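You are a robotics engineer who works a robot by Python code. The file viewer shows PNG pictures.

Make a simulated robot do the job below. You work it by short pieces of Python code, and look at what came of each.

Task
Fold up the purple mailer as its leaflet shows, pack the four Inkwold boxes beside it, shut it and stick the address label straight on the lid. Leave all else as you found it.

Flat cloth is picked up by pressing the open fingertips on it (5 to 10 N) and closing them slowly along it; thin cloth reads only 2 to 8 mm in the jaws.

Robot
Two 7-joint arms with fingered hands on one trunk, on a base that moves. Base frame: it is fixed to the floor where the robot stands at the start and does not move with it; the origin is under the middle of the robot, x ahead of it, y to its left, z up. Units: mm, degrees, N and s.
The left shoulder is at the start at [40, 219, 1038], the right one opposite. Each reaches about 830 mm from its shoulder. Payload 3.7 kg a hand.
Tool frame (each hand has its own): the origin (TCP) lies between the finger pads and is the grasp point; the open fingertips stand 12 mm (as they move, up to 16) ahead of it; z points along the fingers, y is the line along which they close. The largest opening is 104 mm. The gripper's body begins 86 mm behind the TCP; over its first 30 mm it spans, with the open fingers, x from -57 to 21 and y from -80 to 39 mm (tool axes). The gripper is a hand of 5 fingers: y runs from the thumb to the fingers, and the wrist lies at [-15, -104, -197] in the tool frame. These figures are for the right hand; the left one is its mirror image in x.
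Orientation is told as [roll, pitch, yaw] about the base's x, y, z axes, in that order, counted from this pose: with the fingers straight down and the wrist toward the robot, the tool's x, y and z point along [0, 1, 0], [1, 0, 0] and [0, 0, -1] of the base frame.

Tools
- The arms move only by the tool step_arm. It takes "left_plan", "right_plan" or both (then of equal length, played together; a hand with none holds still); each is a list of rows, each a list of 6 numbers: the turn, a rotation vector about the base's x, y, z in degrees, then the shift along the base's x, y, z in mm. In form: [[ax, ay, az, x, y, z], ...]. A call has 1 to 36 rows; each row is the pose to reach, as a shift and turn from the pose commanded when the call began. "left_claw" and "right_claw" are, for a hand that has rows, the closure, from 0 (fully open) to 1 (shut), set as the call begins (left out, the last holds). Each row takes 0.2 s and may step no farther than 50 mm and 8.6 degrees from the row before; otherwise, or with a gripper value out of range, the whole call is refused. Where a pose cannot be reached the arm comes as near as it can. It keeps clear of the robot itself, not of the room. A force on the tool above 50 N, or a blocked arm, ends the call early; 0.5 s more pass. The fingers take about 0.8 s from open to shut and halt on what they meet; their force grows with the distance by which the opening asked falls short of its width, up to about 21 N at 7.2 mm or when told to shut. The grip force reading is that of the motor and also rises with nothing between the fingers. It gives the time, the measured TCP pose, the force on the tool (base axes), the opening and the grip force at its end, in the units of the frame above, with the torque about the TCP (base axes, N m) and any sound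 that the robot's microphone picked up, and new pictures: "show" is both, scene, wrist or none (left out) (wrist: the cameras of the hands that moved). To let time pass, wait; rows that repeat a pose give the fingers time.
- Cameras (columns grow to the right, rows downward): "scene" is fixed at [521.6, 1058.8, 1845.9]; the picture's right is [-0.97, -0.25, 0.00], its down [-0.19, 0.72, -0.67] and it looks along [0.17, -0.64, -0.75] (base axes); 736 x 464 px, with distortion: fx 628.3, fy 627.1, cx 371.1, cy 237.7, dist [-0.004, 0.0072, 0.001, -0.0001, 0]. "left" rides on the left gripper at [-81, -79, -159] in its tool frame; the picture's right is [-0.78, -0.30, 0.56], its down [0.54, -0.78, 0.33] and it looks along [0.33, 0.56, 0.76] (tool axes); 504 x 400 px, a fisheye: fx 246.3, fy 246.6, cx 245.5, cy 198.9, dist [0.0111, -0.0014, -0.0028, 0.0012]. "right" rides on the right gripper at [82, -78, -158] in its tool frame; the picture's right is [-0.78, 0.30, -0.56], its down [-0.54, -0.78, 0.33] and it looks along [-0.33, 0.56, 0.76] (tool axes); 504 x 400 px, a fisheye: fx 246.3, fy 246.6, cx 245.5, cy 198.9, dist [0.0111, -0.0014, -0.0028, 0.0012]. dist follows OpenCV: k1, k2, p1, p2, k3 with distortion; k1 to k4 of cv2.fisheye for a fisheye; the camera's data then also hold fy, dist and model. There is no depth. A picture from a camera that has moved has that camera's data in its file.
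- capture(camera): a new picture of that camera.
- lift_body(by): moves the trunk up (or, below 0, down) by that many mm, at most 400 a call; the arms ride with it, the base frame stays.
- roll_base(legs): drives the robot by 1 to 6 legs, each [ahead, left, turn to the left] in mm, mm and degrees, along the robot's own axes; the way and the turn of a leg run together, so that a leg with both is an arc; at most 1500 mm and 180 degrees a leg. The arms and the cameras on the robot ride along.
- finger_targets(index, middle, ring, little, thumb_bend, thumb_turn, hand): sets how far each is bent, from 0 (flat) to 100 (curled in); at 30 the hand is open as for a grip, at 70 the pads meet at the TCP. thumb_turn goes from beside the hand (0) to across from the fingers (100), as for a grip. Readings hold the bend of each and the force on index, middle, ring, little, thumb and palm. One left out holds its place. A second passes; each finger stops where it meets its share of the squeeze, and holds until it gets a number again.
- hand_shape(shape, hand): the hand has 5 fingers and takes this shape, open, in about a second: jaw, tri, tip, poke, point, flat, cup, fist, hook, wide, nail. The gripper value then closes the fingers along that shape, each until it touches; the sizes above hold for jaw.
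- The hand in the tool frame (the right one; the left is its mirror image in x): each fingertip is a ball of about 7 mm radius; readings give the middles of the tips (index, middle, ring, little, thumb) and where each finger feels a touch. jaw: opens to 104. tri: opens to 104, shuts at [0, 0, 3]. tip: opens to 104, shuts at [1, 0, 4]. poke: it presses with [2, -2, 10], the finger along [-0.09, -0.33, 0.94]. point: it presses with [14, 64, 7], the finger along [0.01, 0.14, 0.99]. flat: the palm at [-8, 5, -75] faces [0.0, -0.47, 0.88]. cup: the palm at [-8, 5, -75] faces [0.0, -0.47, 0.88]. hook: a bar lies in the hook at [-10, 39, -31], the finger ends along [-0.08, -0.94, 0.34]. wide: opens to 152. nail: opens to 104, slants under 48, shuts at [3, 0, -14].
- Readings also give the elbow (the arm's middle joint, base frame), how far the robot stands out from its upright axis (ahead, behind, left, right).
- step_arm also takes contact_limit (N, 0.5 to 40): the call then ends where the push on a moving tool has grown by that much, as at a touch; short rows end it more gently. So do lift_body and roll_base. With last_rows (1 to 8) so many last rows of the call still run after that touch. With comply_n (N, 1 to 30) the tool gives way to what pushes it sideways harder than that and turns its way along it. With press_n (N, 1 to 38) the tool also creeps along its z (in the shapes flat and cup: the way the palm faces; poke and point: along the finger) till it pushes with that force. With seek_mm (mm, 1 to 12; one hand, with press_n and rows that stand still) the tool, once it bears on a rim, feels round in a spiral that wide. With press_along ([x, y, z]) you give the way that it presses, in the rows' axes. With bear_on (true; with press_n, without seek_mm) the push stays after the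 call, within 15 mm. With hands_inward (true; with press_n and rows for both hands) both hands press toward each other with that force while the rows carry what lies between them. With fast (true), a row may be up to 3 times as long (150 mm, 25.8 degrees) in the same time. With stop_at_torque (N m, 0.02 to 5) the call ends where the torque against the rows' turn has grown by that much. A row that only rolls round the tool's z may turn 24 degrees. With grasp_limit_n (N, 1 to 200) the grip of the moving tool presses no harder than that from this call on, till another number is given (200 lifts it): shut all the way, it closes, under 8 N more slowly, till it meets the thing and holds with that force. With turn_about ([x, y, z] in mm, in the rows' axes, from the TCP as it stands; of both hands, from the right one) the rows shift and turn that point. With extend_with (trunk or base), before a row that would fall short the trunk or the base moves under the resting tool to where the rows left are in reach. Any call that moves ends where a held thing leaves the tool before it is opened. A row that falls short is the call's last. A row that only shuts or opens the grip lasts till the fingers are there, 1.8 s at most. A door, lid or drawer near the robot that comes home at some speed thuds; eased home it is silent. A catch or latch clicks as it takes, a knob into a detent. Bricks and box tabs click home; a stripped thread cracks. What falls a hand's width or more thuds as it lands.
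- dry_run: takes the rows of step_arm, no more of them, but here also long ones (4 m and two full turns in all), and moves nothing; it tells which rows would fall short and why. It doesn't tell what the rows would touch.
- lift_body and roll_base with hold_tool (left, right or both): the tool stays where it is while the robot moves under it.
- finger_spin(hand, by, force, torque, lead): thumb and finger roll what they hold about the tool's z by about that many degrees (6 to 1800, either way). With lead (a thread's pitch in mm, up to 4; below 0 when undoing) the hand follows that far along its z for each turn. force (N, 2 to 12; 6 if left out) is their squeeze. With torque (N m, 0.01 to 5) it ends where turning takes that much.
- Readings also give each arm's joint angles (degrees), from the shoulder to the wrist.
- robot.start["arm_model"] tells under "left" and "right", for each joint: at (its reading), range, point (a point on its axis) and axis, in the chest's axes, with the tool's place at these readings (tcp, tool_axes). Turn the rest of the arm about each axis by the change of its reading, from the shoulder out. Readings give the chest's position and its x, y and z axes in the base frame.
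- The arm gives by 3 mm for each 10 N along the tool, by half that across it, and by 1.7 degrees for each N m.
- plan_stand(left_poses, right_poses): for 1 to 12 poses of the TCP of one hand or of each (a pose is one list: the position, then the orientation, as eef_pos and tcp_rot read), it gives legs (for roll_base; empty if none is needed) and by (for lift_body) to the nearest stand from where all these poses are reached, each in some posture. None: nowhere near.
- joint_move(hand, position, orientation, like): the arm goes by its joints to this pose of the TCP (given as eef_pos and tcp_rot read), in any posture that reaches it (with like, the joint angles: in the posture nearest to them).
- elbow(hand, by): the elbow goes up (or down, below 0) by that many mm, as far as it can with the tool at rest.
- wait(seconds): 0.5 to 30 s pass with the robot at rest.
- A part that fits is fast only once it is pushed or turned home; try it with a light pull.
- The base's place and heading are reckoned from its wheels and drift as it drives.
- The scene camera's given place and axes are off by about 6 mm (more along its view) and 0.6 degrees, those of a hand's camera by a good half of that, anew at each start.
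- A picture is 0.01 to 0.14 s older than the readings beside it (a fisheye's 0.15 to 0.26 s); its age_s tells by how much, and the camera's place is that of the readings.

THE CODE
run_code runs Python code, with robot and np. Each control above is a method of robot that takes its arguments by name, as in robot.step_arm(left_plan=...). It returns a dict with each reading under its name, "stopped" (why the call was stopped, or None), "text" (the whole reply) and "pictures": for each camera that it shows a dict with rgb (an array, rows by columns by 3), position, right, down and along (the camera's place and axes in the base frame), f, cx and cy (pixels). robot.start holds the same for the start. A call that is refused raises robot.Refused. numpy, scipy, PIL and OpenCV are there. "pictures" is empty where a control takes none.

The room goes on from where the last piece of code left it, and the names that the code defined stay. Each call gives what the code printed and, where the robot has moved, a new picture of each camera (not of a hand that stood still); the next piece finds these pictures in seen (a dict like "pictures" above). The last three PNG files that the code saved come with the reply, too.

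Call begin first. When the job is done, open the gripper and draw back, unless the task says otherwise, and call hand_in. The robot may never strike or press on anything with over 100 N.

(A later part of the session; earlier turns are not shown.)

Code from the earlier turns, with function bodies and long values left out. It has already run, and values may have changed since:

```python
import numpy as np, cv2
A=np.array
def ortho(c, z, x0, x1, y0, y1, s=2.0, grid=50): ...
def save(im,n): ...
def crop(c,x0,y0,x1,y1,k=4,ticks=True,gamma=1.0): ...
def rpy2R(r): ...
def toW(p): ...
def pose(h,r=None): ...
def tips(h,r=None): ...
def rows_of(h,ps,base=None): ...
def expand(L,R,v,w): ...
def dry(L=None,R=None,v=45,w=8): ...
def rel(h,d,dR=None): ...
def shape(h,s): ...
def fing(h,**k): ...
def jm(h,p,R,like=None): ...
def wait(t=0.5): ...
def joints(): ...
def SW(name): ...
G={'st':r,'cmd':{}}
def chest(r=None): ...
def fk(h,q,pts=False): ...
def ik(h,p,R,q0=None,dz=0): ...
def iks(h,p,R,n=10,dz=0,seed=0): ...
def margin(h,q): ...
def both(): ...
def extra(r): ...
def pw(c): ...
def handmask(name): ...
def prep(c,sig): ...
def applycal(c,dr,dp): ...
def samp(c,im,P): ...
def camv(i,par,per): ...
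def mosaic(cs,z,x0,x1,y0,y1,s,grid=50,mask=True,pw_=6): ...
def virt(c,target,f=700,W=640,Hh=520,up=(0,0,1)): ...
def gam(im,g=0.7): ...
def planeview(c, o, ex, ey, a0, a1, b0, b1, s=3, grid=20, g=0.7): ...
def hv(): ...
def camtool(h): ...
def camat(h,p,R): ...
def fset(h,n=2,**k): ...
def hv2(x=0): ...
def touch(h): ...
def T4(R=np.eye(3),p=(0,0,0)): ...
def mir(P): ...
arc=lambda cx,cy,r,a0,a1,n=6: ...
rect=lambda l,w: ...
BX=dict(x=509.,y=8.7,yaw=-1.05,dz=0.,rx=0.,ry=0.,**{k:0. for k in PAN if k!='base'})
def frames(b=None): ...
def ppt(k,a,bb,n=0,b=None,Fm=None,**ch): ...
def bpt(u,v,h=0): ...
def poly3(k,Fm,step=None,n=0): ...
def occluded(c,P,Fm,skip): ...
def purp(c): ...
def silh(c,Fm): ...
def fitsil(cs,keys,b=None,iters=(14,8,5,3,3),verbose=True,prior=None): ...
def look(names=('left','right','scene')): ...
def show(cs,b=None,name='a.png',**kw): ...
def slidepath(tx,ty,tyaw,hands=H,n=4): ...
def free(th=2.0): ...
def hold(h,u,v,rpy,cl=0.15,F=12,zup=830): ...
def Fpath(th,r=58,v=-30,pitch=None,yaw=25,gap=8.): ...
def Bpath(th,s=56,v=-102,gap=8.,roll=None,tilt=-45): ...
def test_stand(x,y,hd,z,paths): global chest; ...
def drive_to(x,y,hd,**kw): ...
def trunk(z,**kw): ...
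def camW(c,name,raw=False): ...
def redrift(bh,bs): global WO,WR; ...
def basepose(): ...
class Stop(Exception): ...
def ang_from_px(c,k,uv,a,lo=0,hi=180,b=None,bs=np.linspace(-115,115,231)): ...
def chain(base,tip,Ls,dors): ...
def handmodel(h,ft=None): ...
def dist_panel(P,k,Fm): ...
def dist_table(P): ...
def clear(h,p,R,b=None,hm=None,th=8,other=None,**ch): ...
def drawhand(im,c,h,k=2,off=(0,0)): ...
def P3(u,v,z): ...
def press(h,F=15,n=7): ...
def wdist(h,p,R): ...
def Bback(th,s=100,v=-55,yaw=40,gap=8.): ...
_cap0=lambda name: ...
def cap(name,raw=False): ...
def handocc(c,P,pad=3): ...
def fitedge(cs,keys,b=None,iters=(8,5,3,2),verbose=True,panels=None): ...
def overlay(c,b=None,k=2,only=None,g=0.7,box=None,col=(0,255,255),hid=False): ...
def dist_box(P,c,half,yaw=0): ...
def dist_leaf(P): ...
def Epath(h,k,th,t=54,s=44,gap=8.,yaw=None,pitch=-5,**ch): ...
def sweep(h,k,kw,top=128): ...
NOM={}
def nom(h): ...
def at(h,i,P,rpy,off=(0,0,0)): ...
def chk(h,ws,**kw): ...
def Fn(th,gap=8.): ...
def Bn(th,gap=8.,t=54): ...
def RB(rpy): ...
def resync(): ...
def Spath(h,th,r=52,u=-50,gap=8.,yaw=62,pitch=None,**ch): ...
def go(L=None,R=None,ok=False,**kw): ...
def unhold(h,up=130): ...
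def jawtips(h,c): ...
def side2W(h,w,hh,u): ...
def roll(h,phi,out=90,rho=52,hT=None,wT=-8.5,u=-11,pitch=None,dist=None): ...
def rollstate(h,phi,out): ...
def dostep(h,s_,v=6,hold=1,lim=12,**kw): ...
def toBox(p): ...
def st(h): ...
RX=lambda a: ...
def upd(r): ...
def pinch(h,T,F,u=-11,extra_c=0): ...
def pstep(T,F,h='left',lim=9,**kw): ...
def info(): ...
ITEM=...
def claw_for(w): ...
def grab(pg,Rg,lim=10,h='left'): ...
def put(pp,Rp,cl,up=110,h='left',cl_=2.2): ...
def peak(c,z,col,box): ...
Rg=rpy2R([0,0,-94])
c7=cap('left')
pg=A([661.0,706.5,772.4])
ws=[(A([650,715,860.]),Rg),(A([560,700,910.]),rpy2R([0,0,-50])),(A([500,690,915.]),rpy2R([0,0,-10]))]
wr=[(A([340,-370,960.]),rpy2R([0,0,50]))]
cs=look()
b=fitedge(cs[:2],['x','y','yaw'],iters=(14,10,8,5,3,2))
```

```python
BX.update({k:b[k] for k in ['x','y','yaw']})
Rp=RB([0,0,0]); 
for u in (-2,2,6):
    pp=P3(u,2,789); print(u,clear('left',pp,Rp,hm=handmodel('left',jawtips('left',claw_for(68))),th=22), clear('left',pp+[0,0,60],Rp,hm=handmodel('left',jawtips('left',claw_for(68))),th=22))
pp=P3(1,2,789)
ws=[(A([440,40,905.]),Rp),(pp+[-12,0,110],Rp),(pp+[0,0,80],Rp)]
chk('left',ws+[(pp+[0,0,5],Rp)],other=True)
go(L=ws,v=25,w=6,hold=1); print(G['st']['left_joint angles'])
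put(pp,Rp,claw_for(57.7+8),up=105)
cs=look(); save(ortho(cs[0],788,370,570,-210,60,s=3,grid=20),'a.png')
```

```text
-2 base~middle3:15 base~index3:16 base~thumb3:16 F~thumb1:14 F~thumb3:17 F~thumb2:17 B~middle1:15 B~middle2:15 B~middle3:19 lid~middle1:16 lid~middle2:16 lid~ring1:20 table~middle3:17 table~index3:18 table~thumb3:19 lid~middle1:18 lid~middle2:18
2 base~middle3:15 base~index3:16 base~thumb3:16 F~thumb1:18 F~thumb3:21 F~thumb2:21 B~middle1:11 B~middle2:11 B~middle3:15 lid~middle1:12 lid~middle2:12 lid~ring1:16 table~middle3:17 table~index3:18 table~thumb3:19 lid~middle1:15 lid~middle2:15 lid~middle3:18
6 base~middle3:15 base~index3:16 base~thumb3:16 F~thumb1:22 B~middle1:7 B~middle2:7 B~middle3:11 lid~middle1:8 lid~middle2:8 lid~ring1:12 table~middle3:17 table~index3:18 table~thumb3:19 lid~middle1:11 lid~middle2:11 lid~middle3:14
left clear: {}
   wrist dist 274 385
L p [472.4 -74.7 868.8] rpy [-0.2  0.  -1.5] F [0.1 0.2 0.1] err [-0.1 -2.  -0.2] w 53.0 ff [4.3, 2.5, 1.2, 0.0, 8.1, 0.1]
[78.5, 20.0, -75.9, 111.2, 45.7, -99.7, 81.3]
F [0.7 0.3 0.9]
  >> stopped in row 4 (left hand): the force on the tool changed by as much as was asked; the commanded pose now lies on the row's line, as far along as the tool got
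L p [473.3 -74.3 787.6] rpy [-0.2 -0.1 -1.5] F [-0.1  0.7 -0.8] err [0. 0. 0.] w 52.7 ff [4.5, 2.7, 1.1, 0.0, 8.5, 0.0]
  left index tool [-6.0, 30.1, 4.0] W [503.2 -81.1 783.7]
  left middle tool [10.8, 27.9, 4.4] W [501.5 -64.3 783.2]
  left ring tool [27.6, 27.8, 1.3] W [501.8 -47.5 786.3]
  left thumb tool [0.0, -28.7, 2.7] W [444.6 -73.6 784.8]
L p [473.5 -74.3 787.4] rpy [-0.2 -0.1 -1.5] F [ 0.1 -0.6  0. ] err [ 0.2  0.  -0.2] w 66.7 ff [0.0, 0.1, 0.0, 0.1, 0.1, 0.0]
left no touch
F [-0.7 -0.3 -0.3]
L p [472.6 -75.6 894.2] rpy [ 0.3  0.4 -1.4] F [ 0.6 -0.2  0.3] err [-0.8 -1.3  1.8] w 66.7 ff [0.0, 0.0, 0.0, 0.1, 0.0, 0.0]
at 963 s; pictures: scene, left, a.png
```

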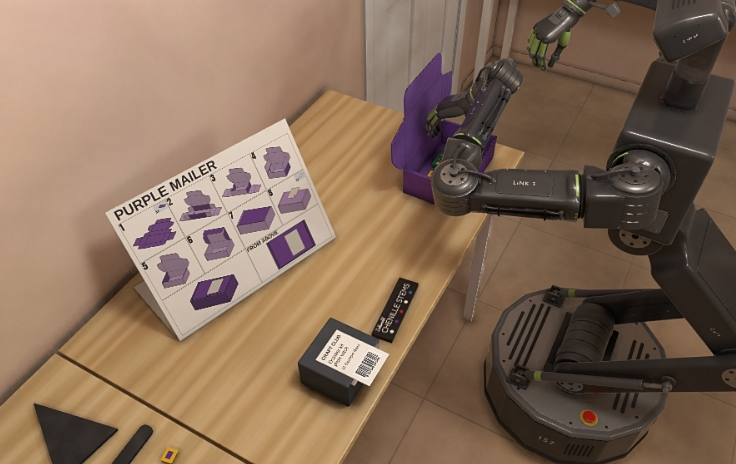

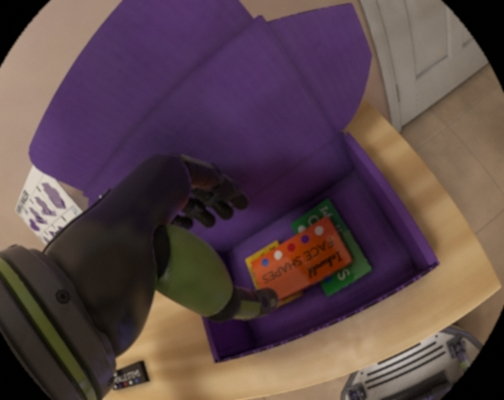

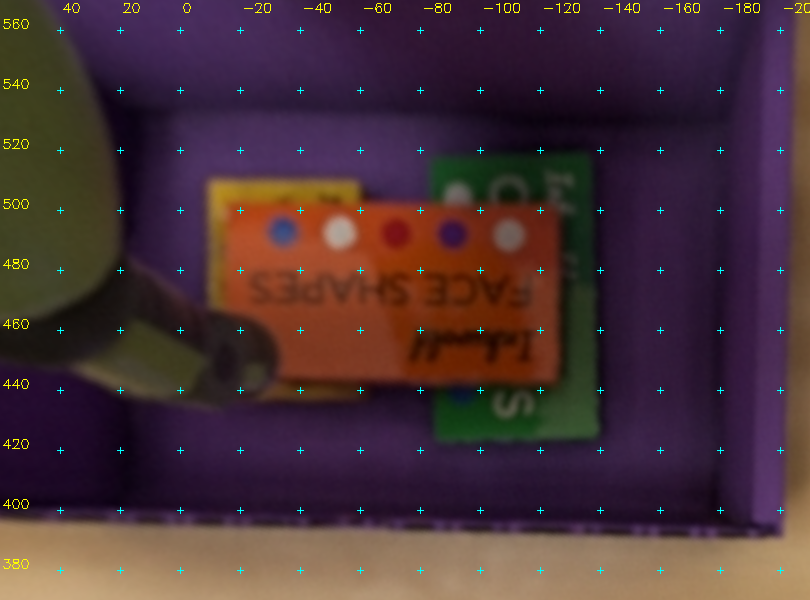

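```python
it=ITEM['chen']; Rg=rpy2R([0,0,5]); pg=A([404.8,376.5,773.0])
ws=[(A([440,-50,915.]),Rp),(A([420,150,915.]),rpy2R([0,0,0])),(pg+[0,0,110],Rg),(pg+[0,0,35],Rg)]
chk('left',ws+[(pg,Rg)])
go(L=ws,v=30,w=6,lc=claw_for(43.8+24),hold=2,grasp_limit_n=200); print(G['st']['left_joint angles'],toW(G['st']['left_elbow'])); print([t.round(1).tolist() for t in tips('left')])
wait(0.5); c7=cap('left')
save(ortho(c7,775,340,480,280,480,s=4,grid=20),'a.png')
```

```text
left clear: {'table~middle3': 1.0, 'table~index3': 2.0, 'table~thumb3': 2.0, 'CHEN~ring3': 3.0, 'CHEN~middle3': 6.0, 'CHEN~little3': 6.0}
   wrist dist 273 368
L p [405.2 378.3 808.2] rpy [-0.2  0.1  4.9] F [ 0.4 -0.2  0.9] err [0.4 1.8 0.2] w 68.1 ff [0.0, 0.0, 0.1, 0.1, 0.0, 0.0]
[68.8, 99.7, -81.8, 118.2, 65.9, -44.9, 36.2] [  25.3  468.1 1073.2]
[[446.2, 376.3, 803.5], [445.6, 393.1, 804.2], [444.3, 409.0, 807.7], [443.1, 422.8, 819.8], [363.0, 374.8, 805.2]]
at 969 s; pictures: scene, left, a.png
```

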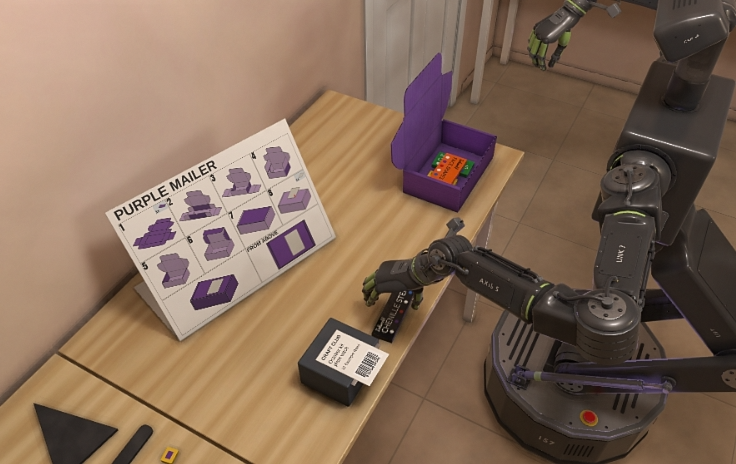

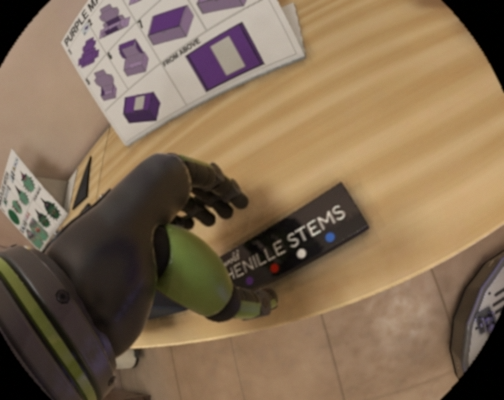

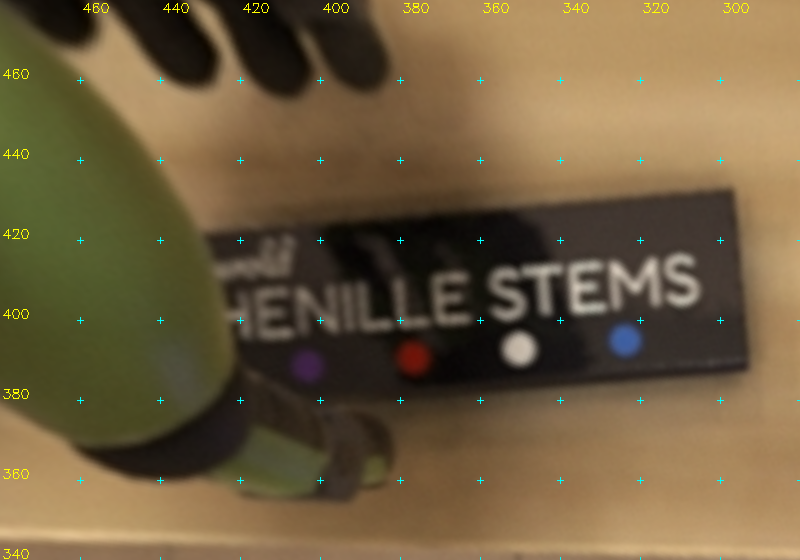

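```python
pg=A([404.8,370.5,772.8])
grab(pg,Rg,lim=10)
go(L=[rel('left',[0,0,22])],v=6,hold=1); touch('left')
pp=P3(1,0,799); Rp=RB([0,0,0])
ws=[(A([410,365,900.]),Rg),(A([430,100,905.]),Rp),(pp+[-12,0,105],Rp),(pp+[0,0,75],Rp)]
chk('left',ws+[(pp+[0,0,5],Rp)],other=True)
go(L=ws,v=22,w=6,hold=1); touch('left')
cs=look(); show(cs)
```

```text
L p [404.5 371.8 773.8] rpy [-0.2  0.1  4.9] F [0.1 0.  0. ] err [-0.3  1.3  1. ] w 68.1 ff [0.0, 0.0, 0.0, 0.0, 0.0, 0.0]
left no touch
L p [404.6 371.6 774.3] rpy [-0.1  0.1  4.9] F [0.6 0.4 0.4] err [-0.2  1.1  1.5] w 39.2 ff [5.8, 2.8, 1.5, 0.0, 10.1, 0.0]
  left index tool [-6.8, 21.2, 3.7] W [426.3 366.7 770.6]
  left middle tool [10.7, 19.9, 3.2] W [423.5 384.  771. ]
  left ring tool [27.6, 19.5, 1.9] W [421.7 400.8 772.3]
  left thumb tool [-1.1, -24.1, 2.6] W [380.7 368.5 771.7]
L p [404.3 372.6 796. ] rpy [-0.1  0.1  4.9] F [-0.1  0.1  0.2] err [-0.5  2.1  1.2] w 39.4 ff [5.3, 3.0, 1.1, 0.0, 9.3, 0.0]
  left index tool [-6.1, 20.6, 3.8] W [425.3 368.3 792.2]
  left middle tool [11.4, 20.2, 3.9] W [423.4 385.7 792. ]
  left ring tool [27.4, 20.2, 3.5] W [422.  401.6 792.4]
  left thumb tool [-0.3, -24.4, 2.8] W [380.  370.2 793.2]
left clear: {}
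   wrist dist 278 385
L p [470.9 -74.3 873.9] rpy [ 0.2  0.1 -1.4] F [-0.1 -0.2 -0.7] err [-1.6  0.5 -0.1] w 38.7 ff [4.7, 3.5, 1.3, 0.0, 9.3, 0.0]
  left index tool [-6.0, 20.7, 3.8] W [491.4 -80.8 870. ]
  left middle tool [10.3, 21.6, 4.1] W [492.7 -64.5 869.8]
  left ring tool [28.6, 21.3, 4.4] W [492.9 -46.2 869.6]
  left thumb tool [0.6, -23.8, 2.7] W [447.1 -73.1 871.2]
at 981 s; pictures: scene, left, a.png, b.png, c.png
```

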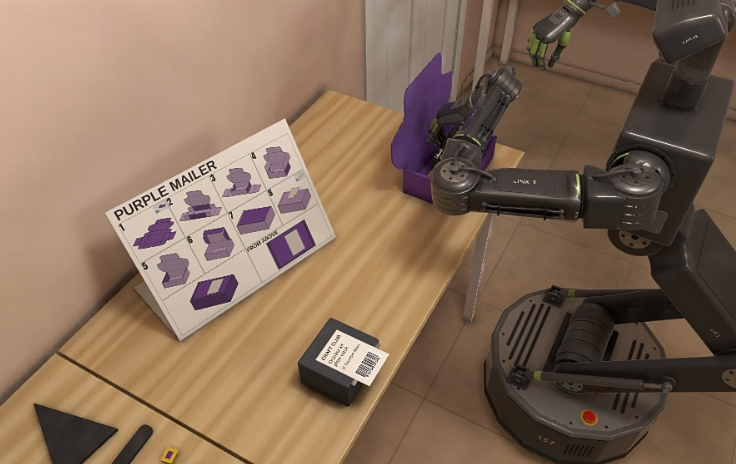

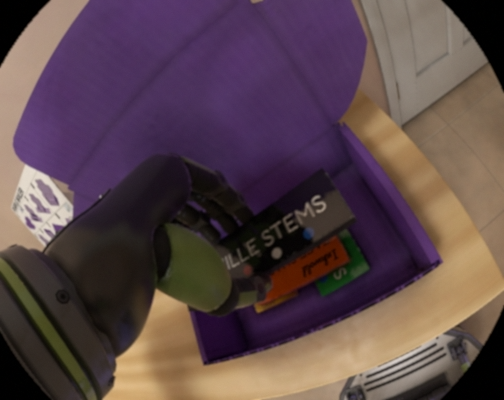

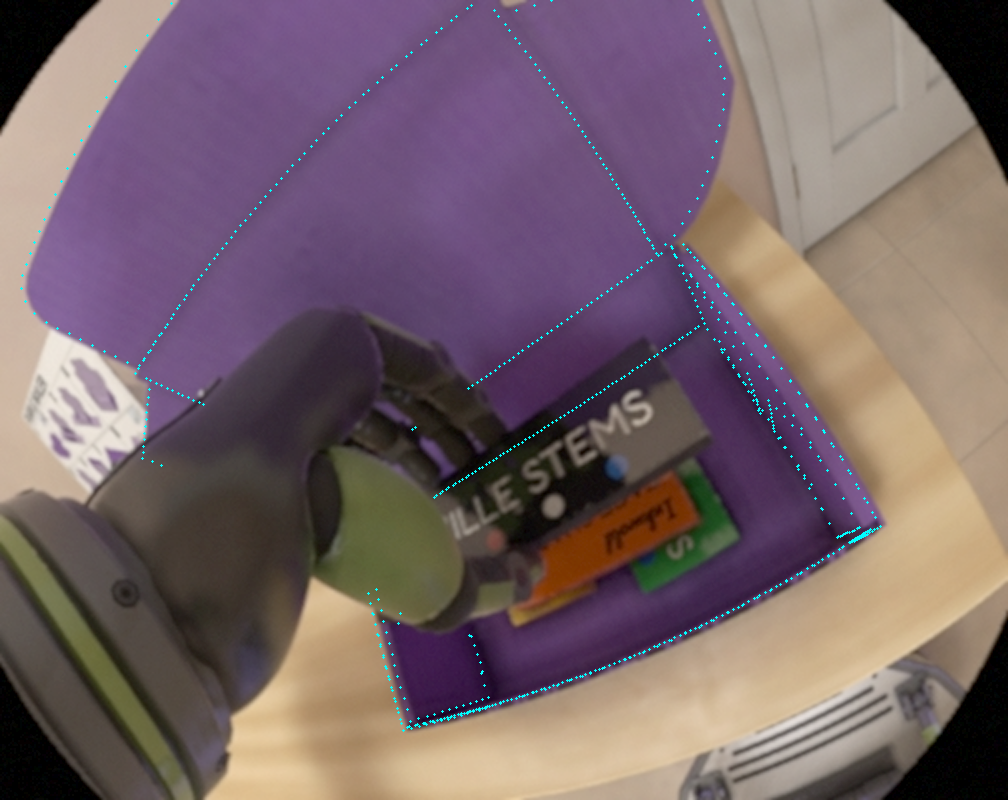

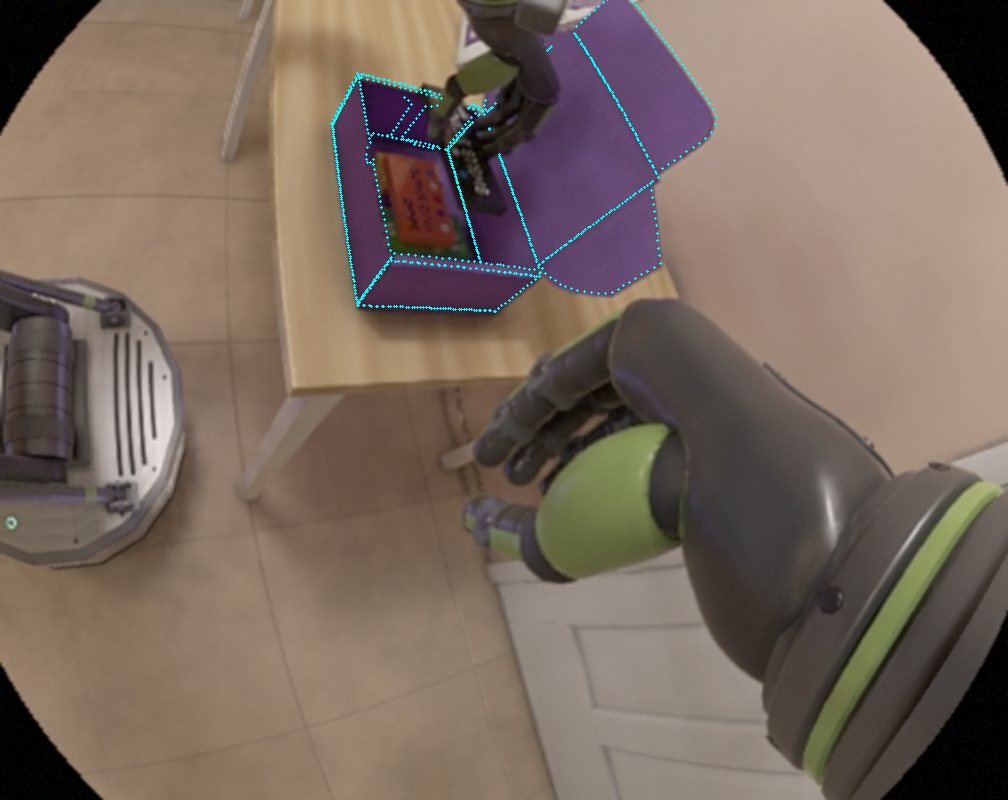

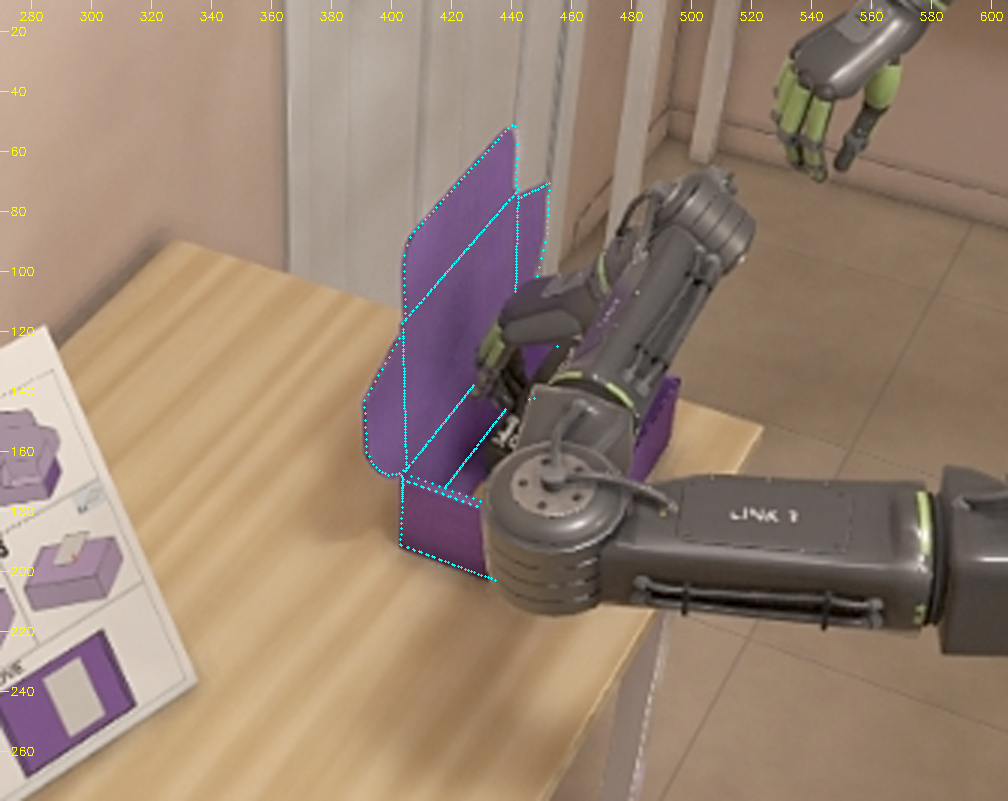

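```python
pt=pose('left')[0]
v0=virt(cs[0],pt+[0,-30,0],f=700,W=700,Hh=560); v1=virt(cs[1],pt,f=1400,W=700,Hh=560)
for v,n in zip((v0,v1),'ab'): save(crop(v,0,0,700,560,k=1,gamma=0.55,ticks=False),n+'.png')
save(ortho(cs[0],pt[2]+1,400,540,-180,20,s=4,grid=20),'c.png')
```

```text
at 981 s; pictures: a.png, b.png, c.png
```

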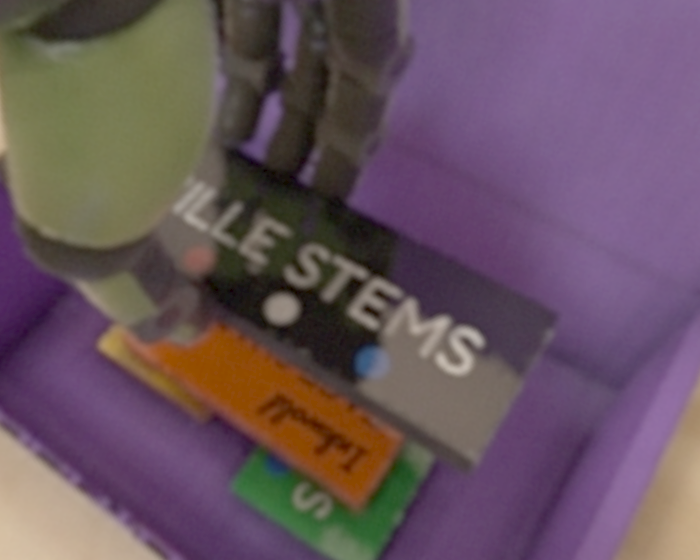

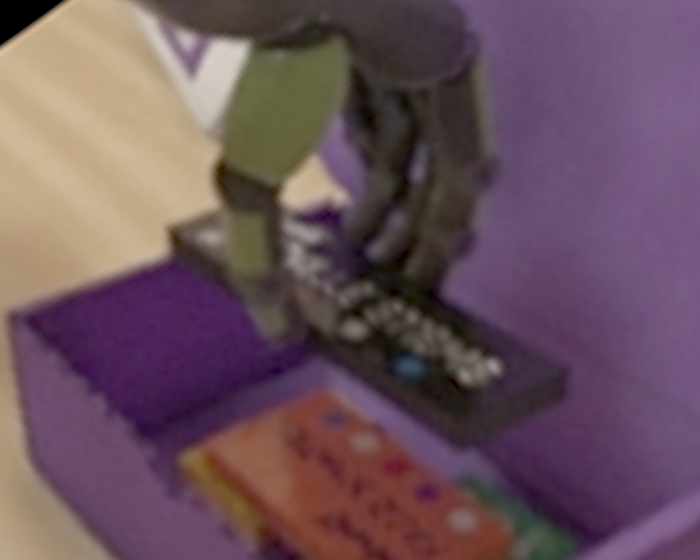

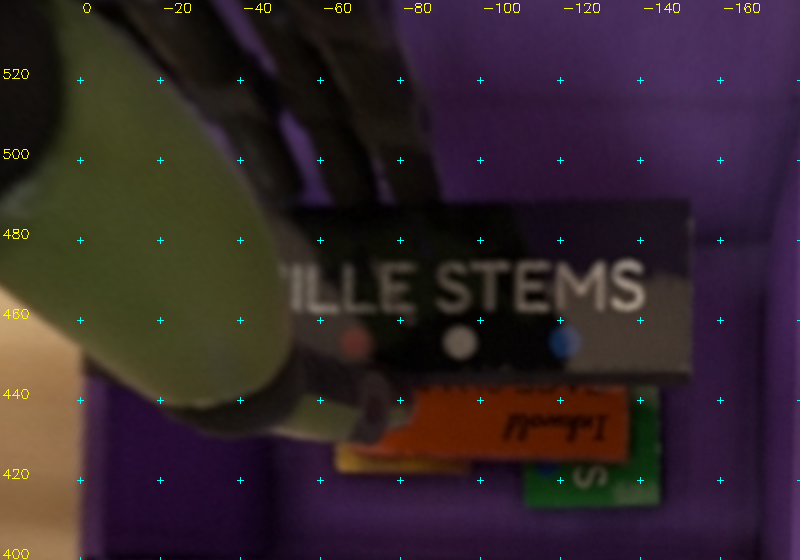

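```python
pp=P3(3,1,801)
put(pp,Rp,claw_for(43.8+10),up=100,cl_=2.5)
cs=look(); save(ortho(cs[0],802,370,570,-210,60,s=3,grid=20),'a.png')
```

```text
F [-0.1  0.8 -0.4]
  >> stopped in row 4 (left hand): the force on the tool changed by as much as was asked; the commanded pose now lies on the row's line, as far along as the tool got
L p [474.8 -72.2 801.3] rpy [ 0.3  0.1 -1.3] F [-0.1 -0.4  0.2] err [0. 0. 0.] w 39.6 ff [4.5, 3.4, 1.8, 0.0, 9.5, 0.0]
  left index tool [-6.0, 19.9, 3.9] W [494.6 -78.7 797.3]
  left middle tool [10.6, 20.3, 2.0] W [495.4 -62.1 799.3]
  left ring tool [26.8, 20.6, 1.8] W [496.1 -45.9 799.6]
  left thumb tool [0.1, -24.8, 3.4] W [450.  -71.5 797.9]
L p [475.  -72.2 801. ] rpy [ 0.2  0.2 -1.3] F [ 0.2  0.5 -0.1] err [ 0.2  0.  -0.3] w 54.6 ff [0.0, 0.0, 0.1, 0.1, 0.0, 0.0]
left no touch
F [-0.5 -1.  -0.7]
L p [472.4 -74.3 902.3] rpy [-0.2 -0.1 -1.9] F [ 0.3 -1.  -0.2] err [-2.7 -2.2  1.3] w 54.6 ff [0.0, 0.0, 0.0, 0.0, 0.1, 0.0]
at 988 s; pictures: scene, left, a.png
```

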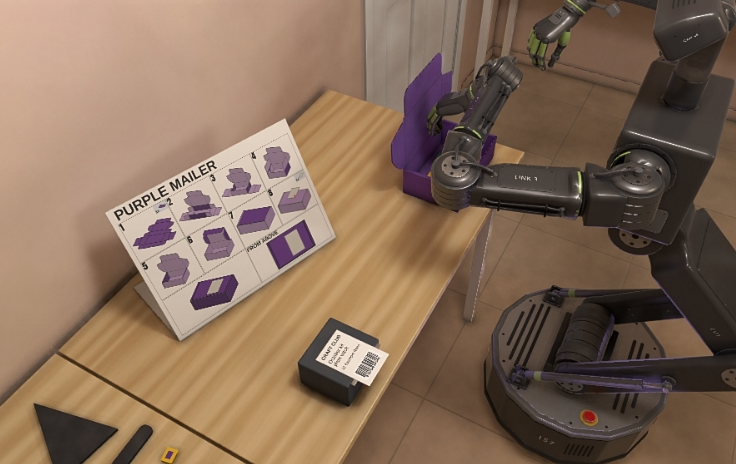

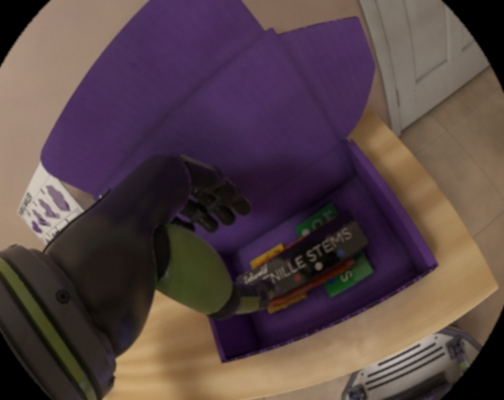

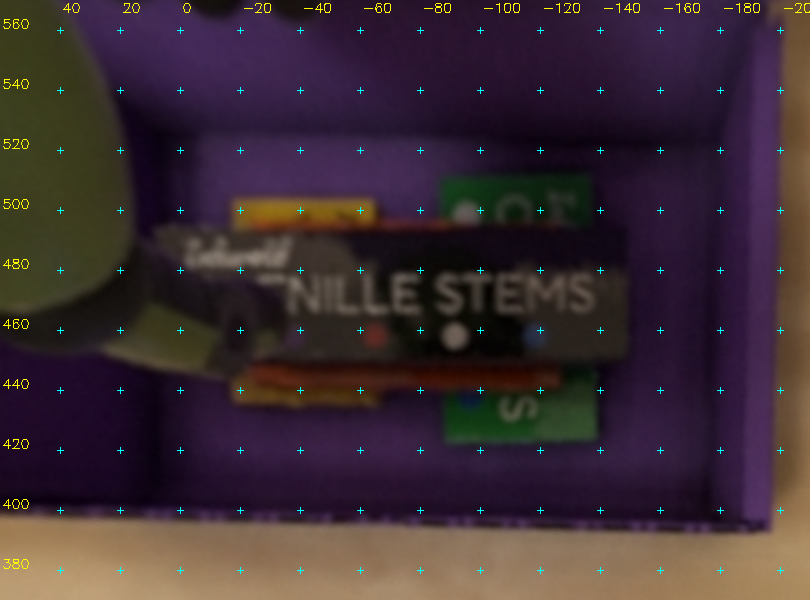

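```python
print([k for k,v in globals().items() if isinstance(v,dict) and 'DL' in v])
for k,v in list(globals().items()):
    if isinstance(v,dict) and 'DL' in v and not np.isscalar(v['DL']):
        for kk in ('DL','T','lid'): print(k,kk,v[kk])
wl=[(A([430,-20,930.]),Rp),(A([400,150,950.]),rpy2R([0,0,-40]))]
chk('left',wl); go(L=wl,v=30,w=6,grasp_limit_n=200)
shape('left','point'); fset('left',index=0); nom('left')
cs=look(); b=fitedge(cs,['x','y','yaw','F','B','lid','DL','DR','T']); show(cs,b)
```

```text
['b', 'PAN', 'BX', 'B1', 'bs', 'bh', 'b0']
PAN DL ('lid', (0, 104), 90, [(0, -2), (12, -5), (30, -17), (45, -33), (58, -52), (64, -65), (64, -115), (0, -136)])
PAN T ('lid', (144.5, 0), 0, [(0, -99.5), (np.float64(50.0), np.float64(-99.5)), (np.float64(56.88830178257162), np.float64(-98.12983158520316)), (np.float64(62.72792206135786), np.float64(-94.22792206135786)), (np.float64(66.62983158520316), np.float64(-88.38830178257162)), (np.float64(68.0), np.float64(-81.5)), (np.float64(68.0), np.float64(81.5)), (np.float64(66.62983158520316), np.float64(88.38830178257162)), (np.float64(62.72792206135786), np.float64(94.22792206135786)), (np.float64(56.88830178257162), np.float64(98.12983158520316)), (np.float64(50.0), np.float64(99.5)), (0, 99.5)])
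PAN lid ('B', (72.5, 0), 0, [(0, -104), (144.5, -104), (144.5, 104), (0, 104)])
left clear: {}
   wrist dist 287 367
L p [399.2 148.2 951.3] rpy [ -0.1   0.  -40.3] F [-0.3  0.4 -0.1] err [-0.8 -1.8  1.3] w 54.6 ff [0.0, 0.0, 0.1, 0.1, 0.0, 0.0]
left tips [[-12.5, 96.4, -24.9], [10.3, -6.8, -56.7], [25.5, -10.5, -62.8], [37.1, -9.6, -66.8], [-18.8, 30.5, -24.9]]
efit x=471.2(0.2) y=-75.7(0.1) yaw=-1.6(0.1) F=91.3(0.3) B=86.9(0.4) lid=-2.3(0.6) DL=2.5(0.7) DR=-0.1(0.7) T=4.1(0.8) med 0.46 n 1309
at 995 s; pictures: scene, left, a.png, b.png, c.png
```

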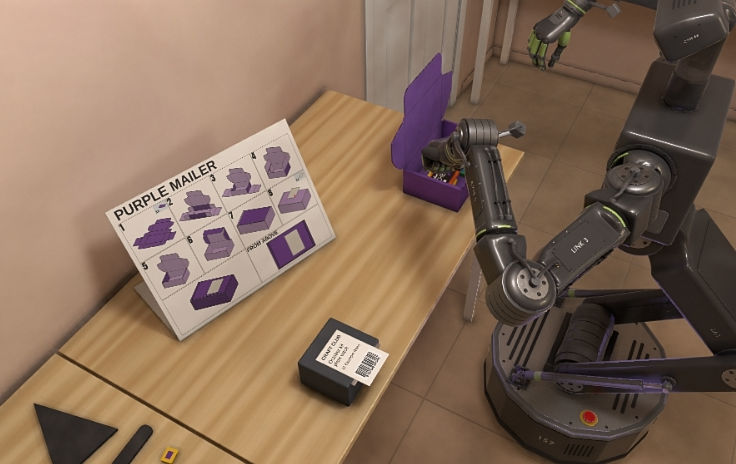

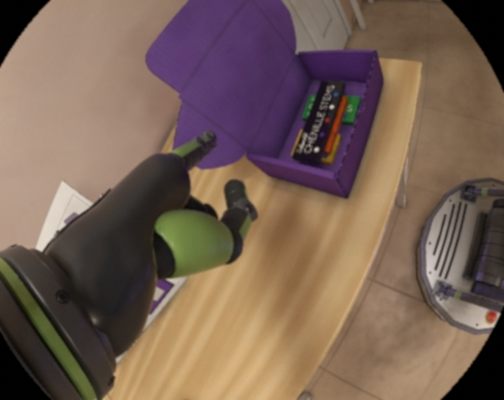

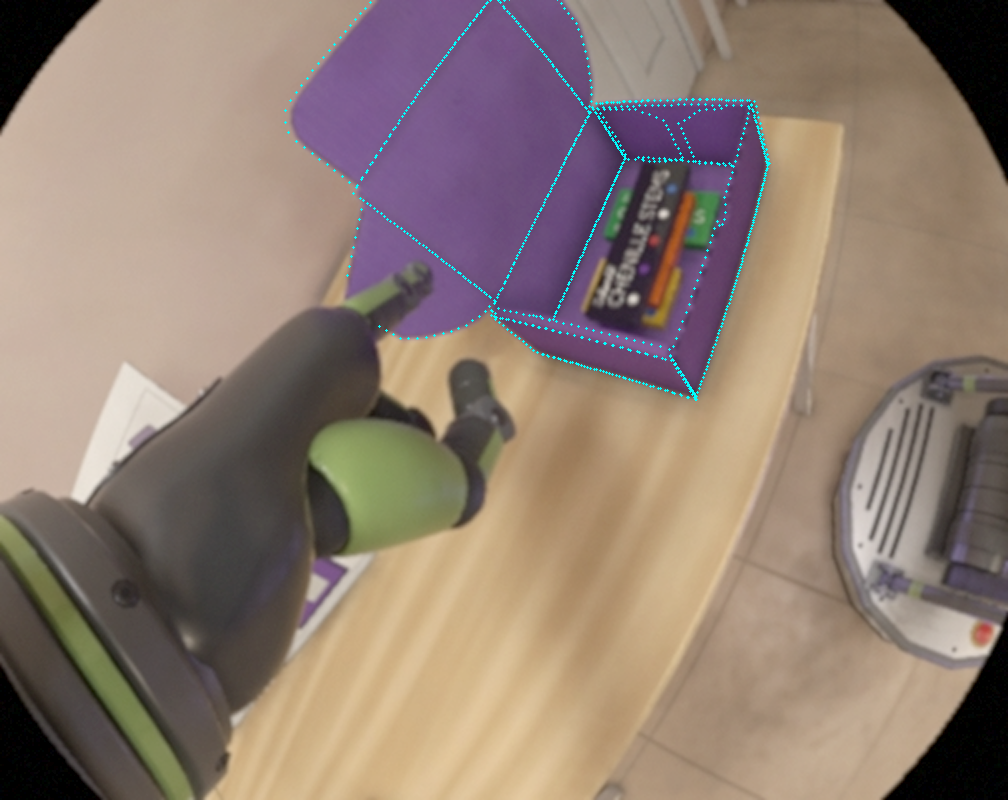

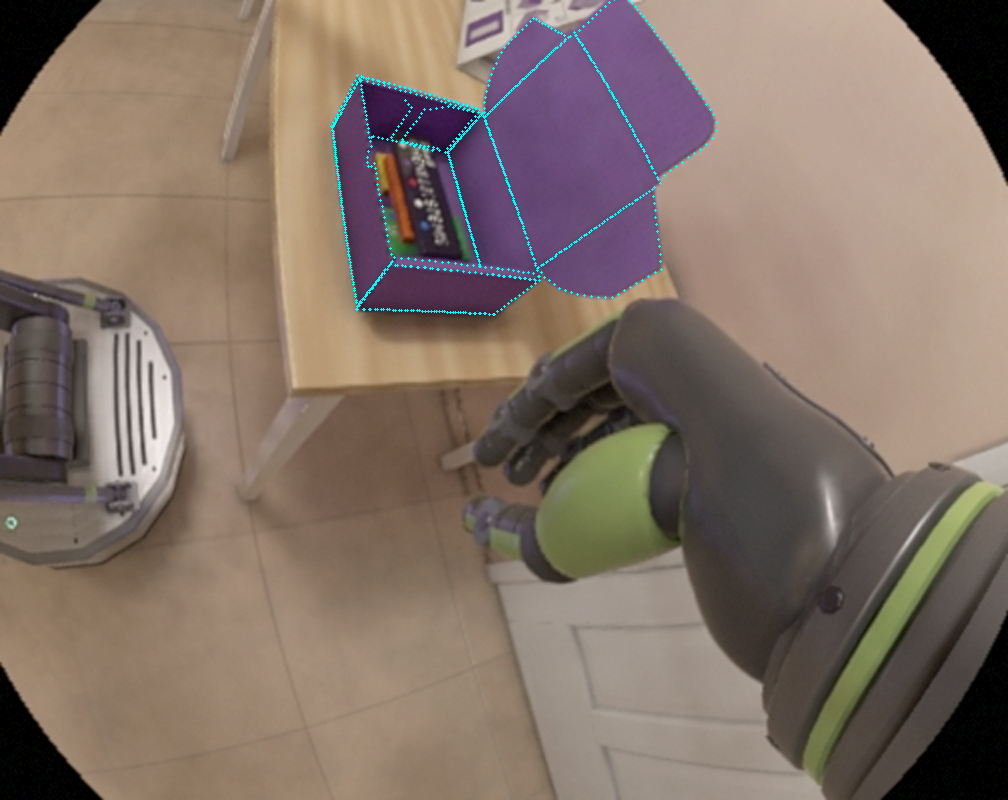

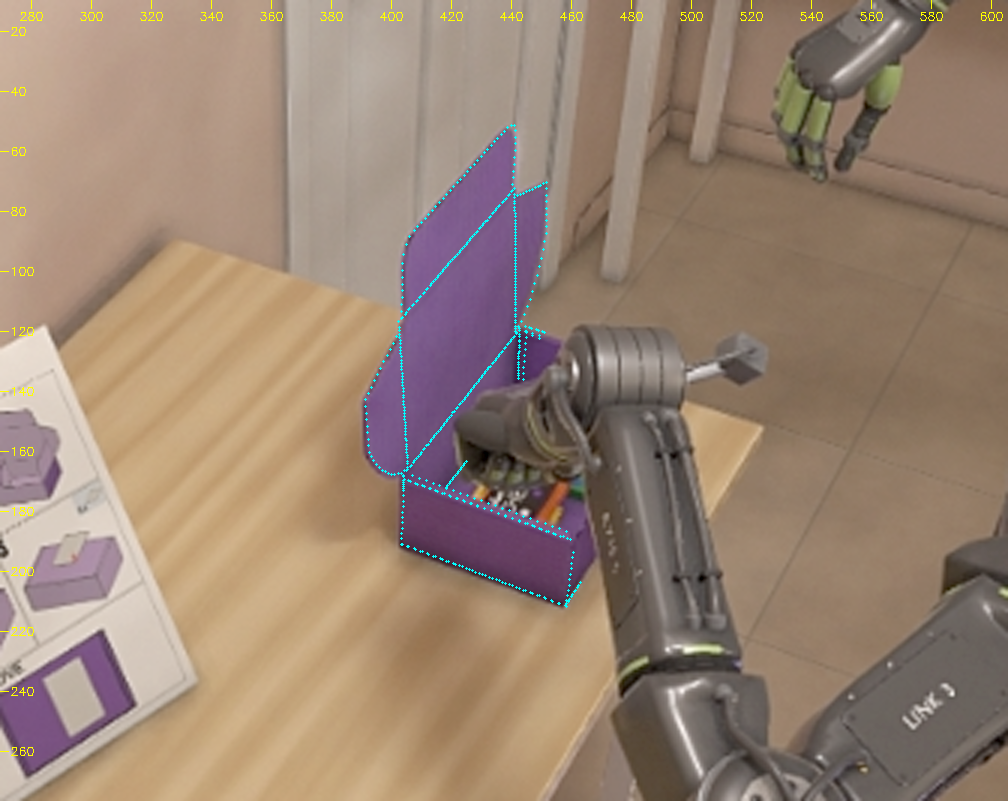

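```python
BX.update({k:b[k] for k in ['x','y','yaw','F','B','lid','DL','DR','T']})
def Dpath(h,th,r=46,s=75,gap=8.0,yaw=80,pitch=-25,**ch):
    k='DL' if h=='left' else 'DR'; sg=-1 if h=='left' else 1
    P=ppt(k,r,sg*s,-gap,**{k:th},**ch)
    return at(h,0,P,RB([0,pitch,sg*yaw]))
for th in (0,30,60,90,110,130):
    w_=Dpath('left',th); print(th,toBox(w_[0]+w_[1]@NOM['left'][0]).round(0),round(wdist('left',*w_)),clear('left',*w_,th=14,DL=th))
wh=(P3(4,-8,814),RB([0,0,88]))
print(clear('right',*wh,hm=handmodel('right',jawtips('right',0.6)),th=35), wdist('right',*wh))
for l_ in (4,8,12): print(l_,clear('right',*wh,hm=handmodel('right',jawtips('right',0.6)),th=12,lid=l_,DL=130))
```

```text
0 [ 94. 150. 146.] 546 DL~index3:-2 DL~index2:-2 DL~index1:11
30 [ 70. 148. 149.] 523 DL~index3:0 DL~index2:5
60 [ 50. 134. 150.] 500 DL~index3:-0 DL~index2:11
90 [ 40. 112. 151.] 483 DL~index3:-0
110 [ 40.  96. 151.] 478 DL~index3:-0 DL~index2:14
130 [ 45.  81. 151.] 479 DL~index3:0 DL~index2:12
B~little3:23 B~little2:23 B~little1:33 lid~palm:23 lid~little3:23 lid~little2:23 458.6708570437203
4 
8 lid~palm:12 lid~wrist:12 T~wrist:4
12 lid~wrist:2 lid~palm:7 lid~little1:12 DR~wrist:8 T~wrist:-8
at 995 s; pictures: none, as the robot has not moved
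```

```python
wh=(P3(4,-8,814),RB([0,0,88]))
ws=[(A([430,-200,950.]),RB([0,0,80])),(wh[0]+[-10,0,100],wh[1]),(wh[0]+[0,0,14],wh[1])]
go(R=[rel('right',[0,0,0])],rc=0.6,hold=3,quiet=True,grasp_limit_n=200)
chk('right',ws,other=True)
go(R=ws[:2],v=25,w=5); go(R=ws[2:],v=14,hold=1); print(G['st']['right_joint angles'],[toBox(t).round(1).tolist() for t in tips('right')])
go(R=[rel('right',[0,0,-22])],v=4,contact_limit=2.5); touch('right')
press('right',16,8)
cs=look(); show(cs)
```

```text
right clear: {}
   wrist dist 318 457
R p [464.8 -84.9 914.9] rpy [-0.2  0.1 86.1] F [ 0.3  0.9 -0.4] err [-0.2 -1.1  0.9] w 40.3 ff [0.0, 0.0, 0.1, 0.0, 0.0, 0.0]
R p [473.5 -85.1 830.1] rpy [-0.1  0.2 86.5] F [0.1 0.2 0. ] err [-1.5 -1.4  2.1] w 40.3 ff [0.0, 0.1, 0.0, 0.1, 0.1, 0.1]
[65.7, 25.2, -61.0, 91.9, 85.8, -75.3, -29.9] [[-3.4, 18.9, 64.8], [14.5, 18.3, 64.4], [31.3, 17.8, 68.0], [46.4, 20.1, 80.7], [2.0, -38.2, 65.2]]
  >> stopped in row 6 (right hand): the force on the tool changed by as much as was asked; the commanded pose now lies on the row's line, as far along as the tool got
R p [473.9 -84.5 811.6] rpy [-0.1  0.1 86.5] F [ 0.1 -0.1  2.2] err [0. 0. 0.] w 40.2 ff [0.4, 0.2, 0.0, 0.0, 0.0, 0.0]
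  right index tool [10.4, 29.5, 12.2] W [465.3 -54.4 799.3]
R p [474.1 -83.5 810.2] rpy [-0.4  0.1 86.6] F [ 0.  -0.2 16.2] err [0. 0. 0.] w 40.4 ff [6.9, 0.0, 0.1, 0.0, 9.0, 0.0]
  right index tool [10.5, 29.3, 11.8] W [465.4 -53.6 798.3]
  right thumb tool [3.8, -32.3, 12.8] W [ 468.4 -115.5  797.4]
at 1007 s; pictures: scene, right, a.png, b.png, c.png
```

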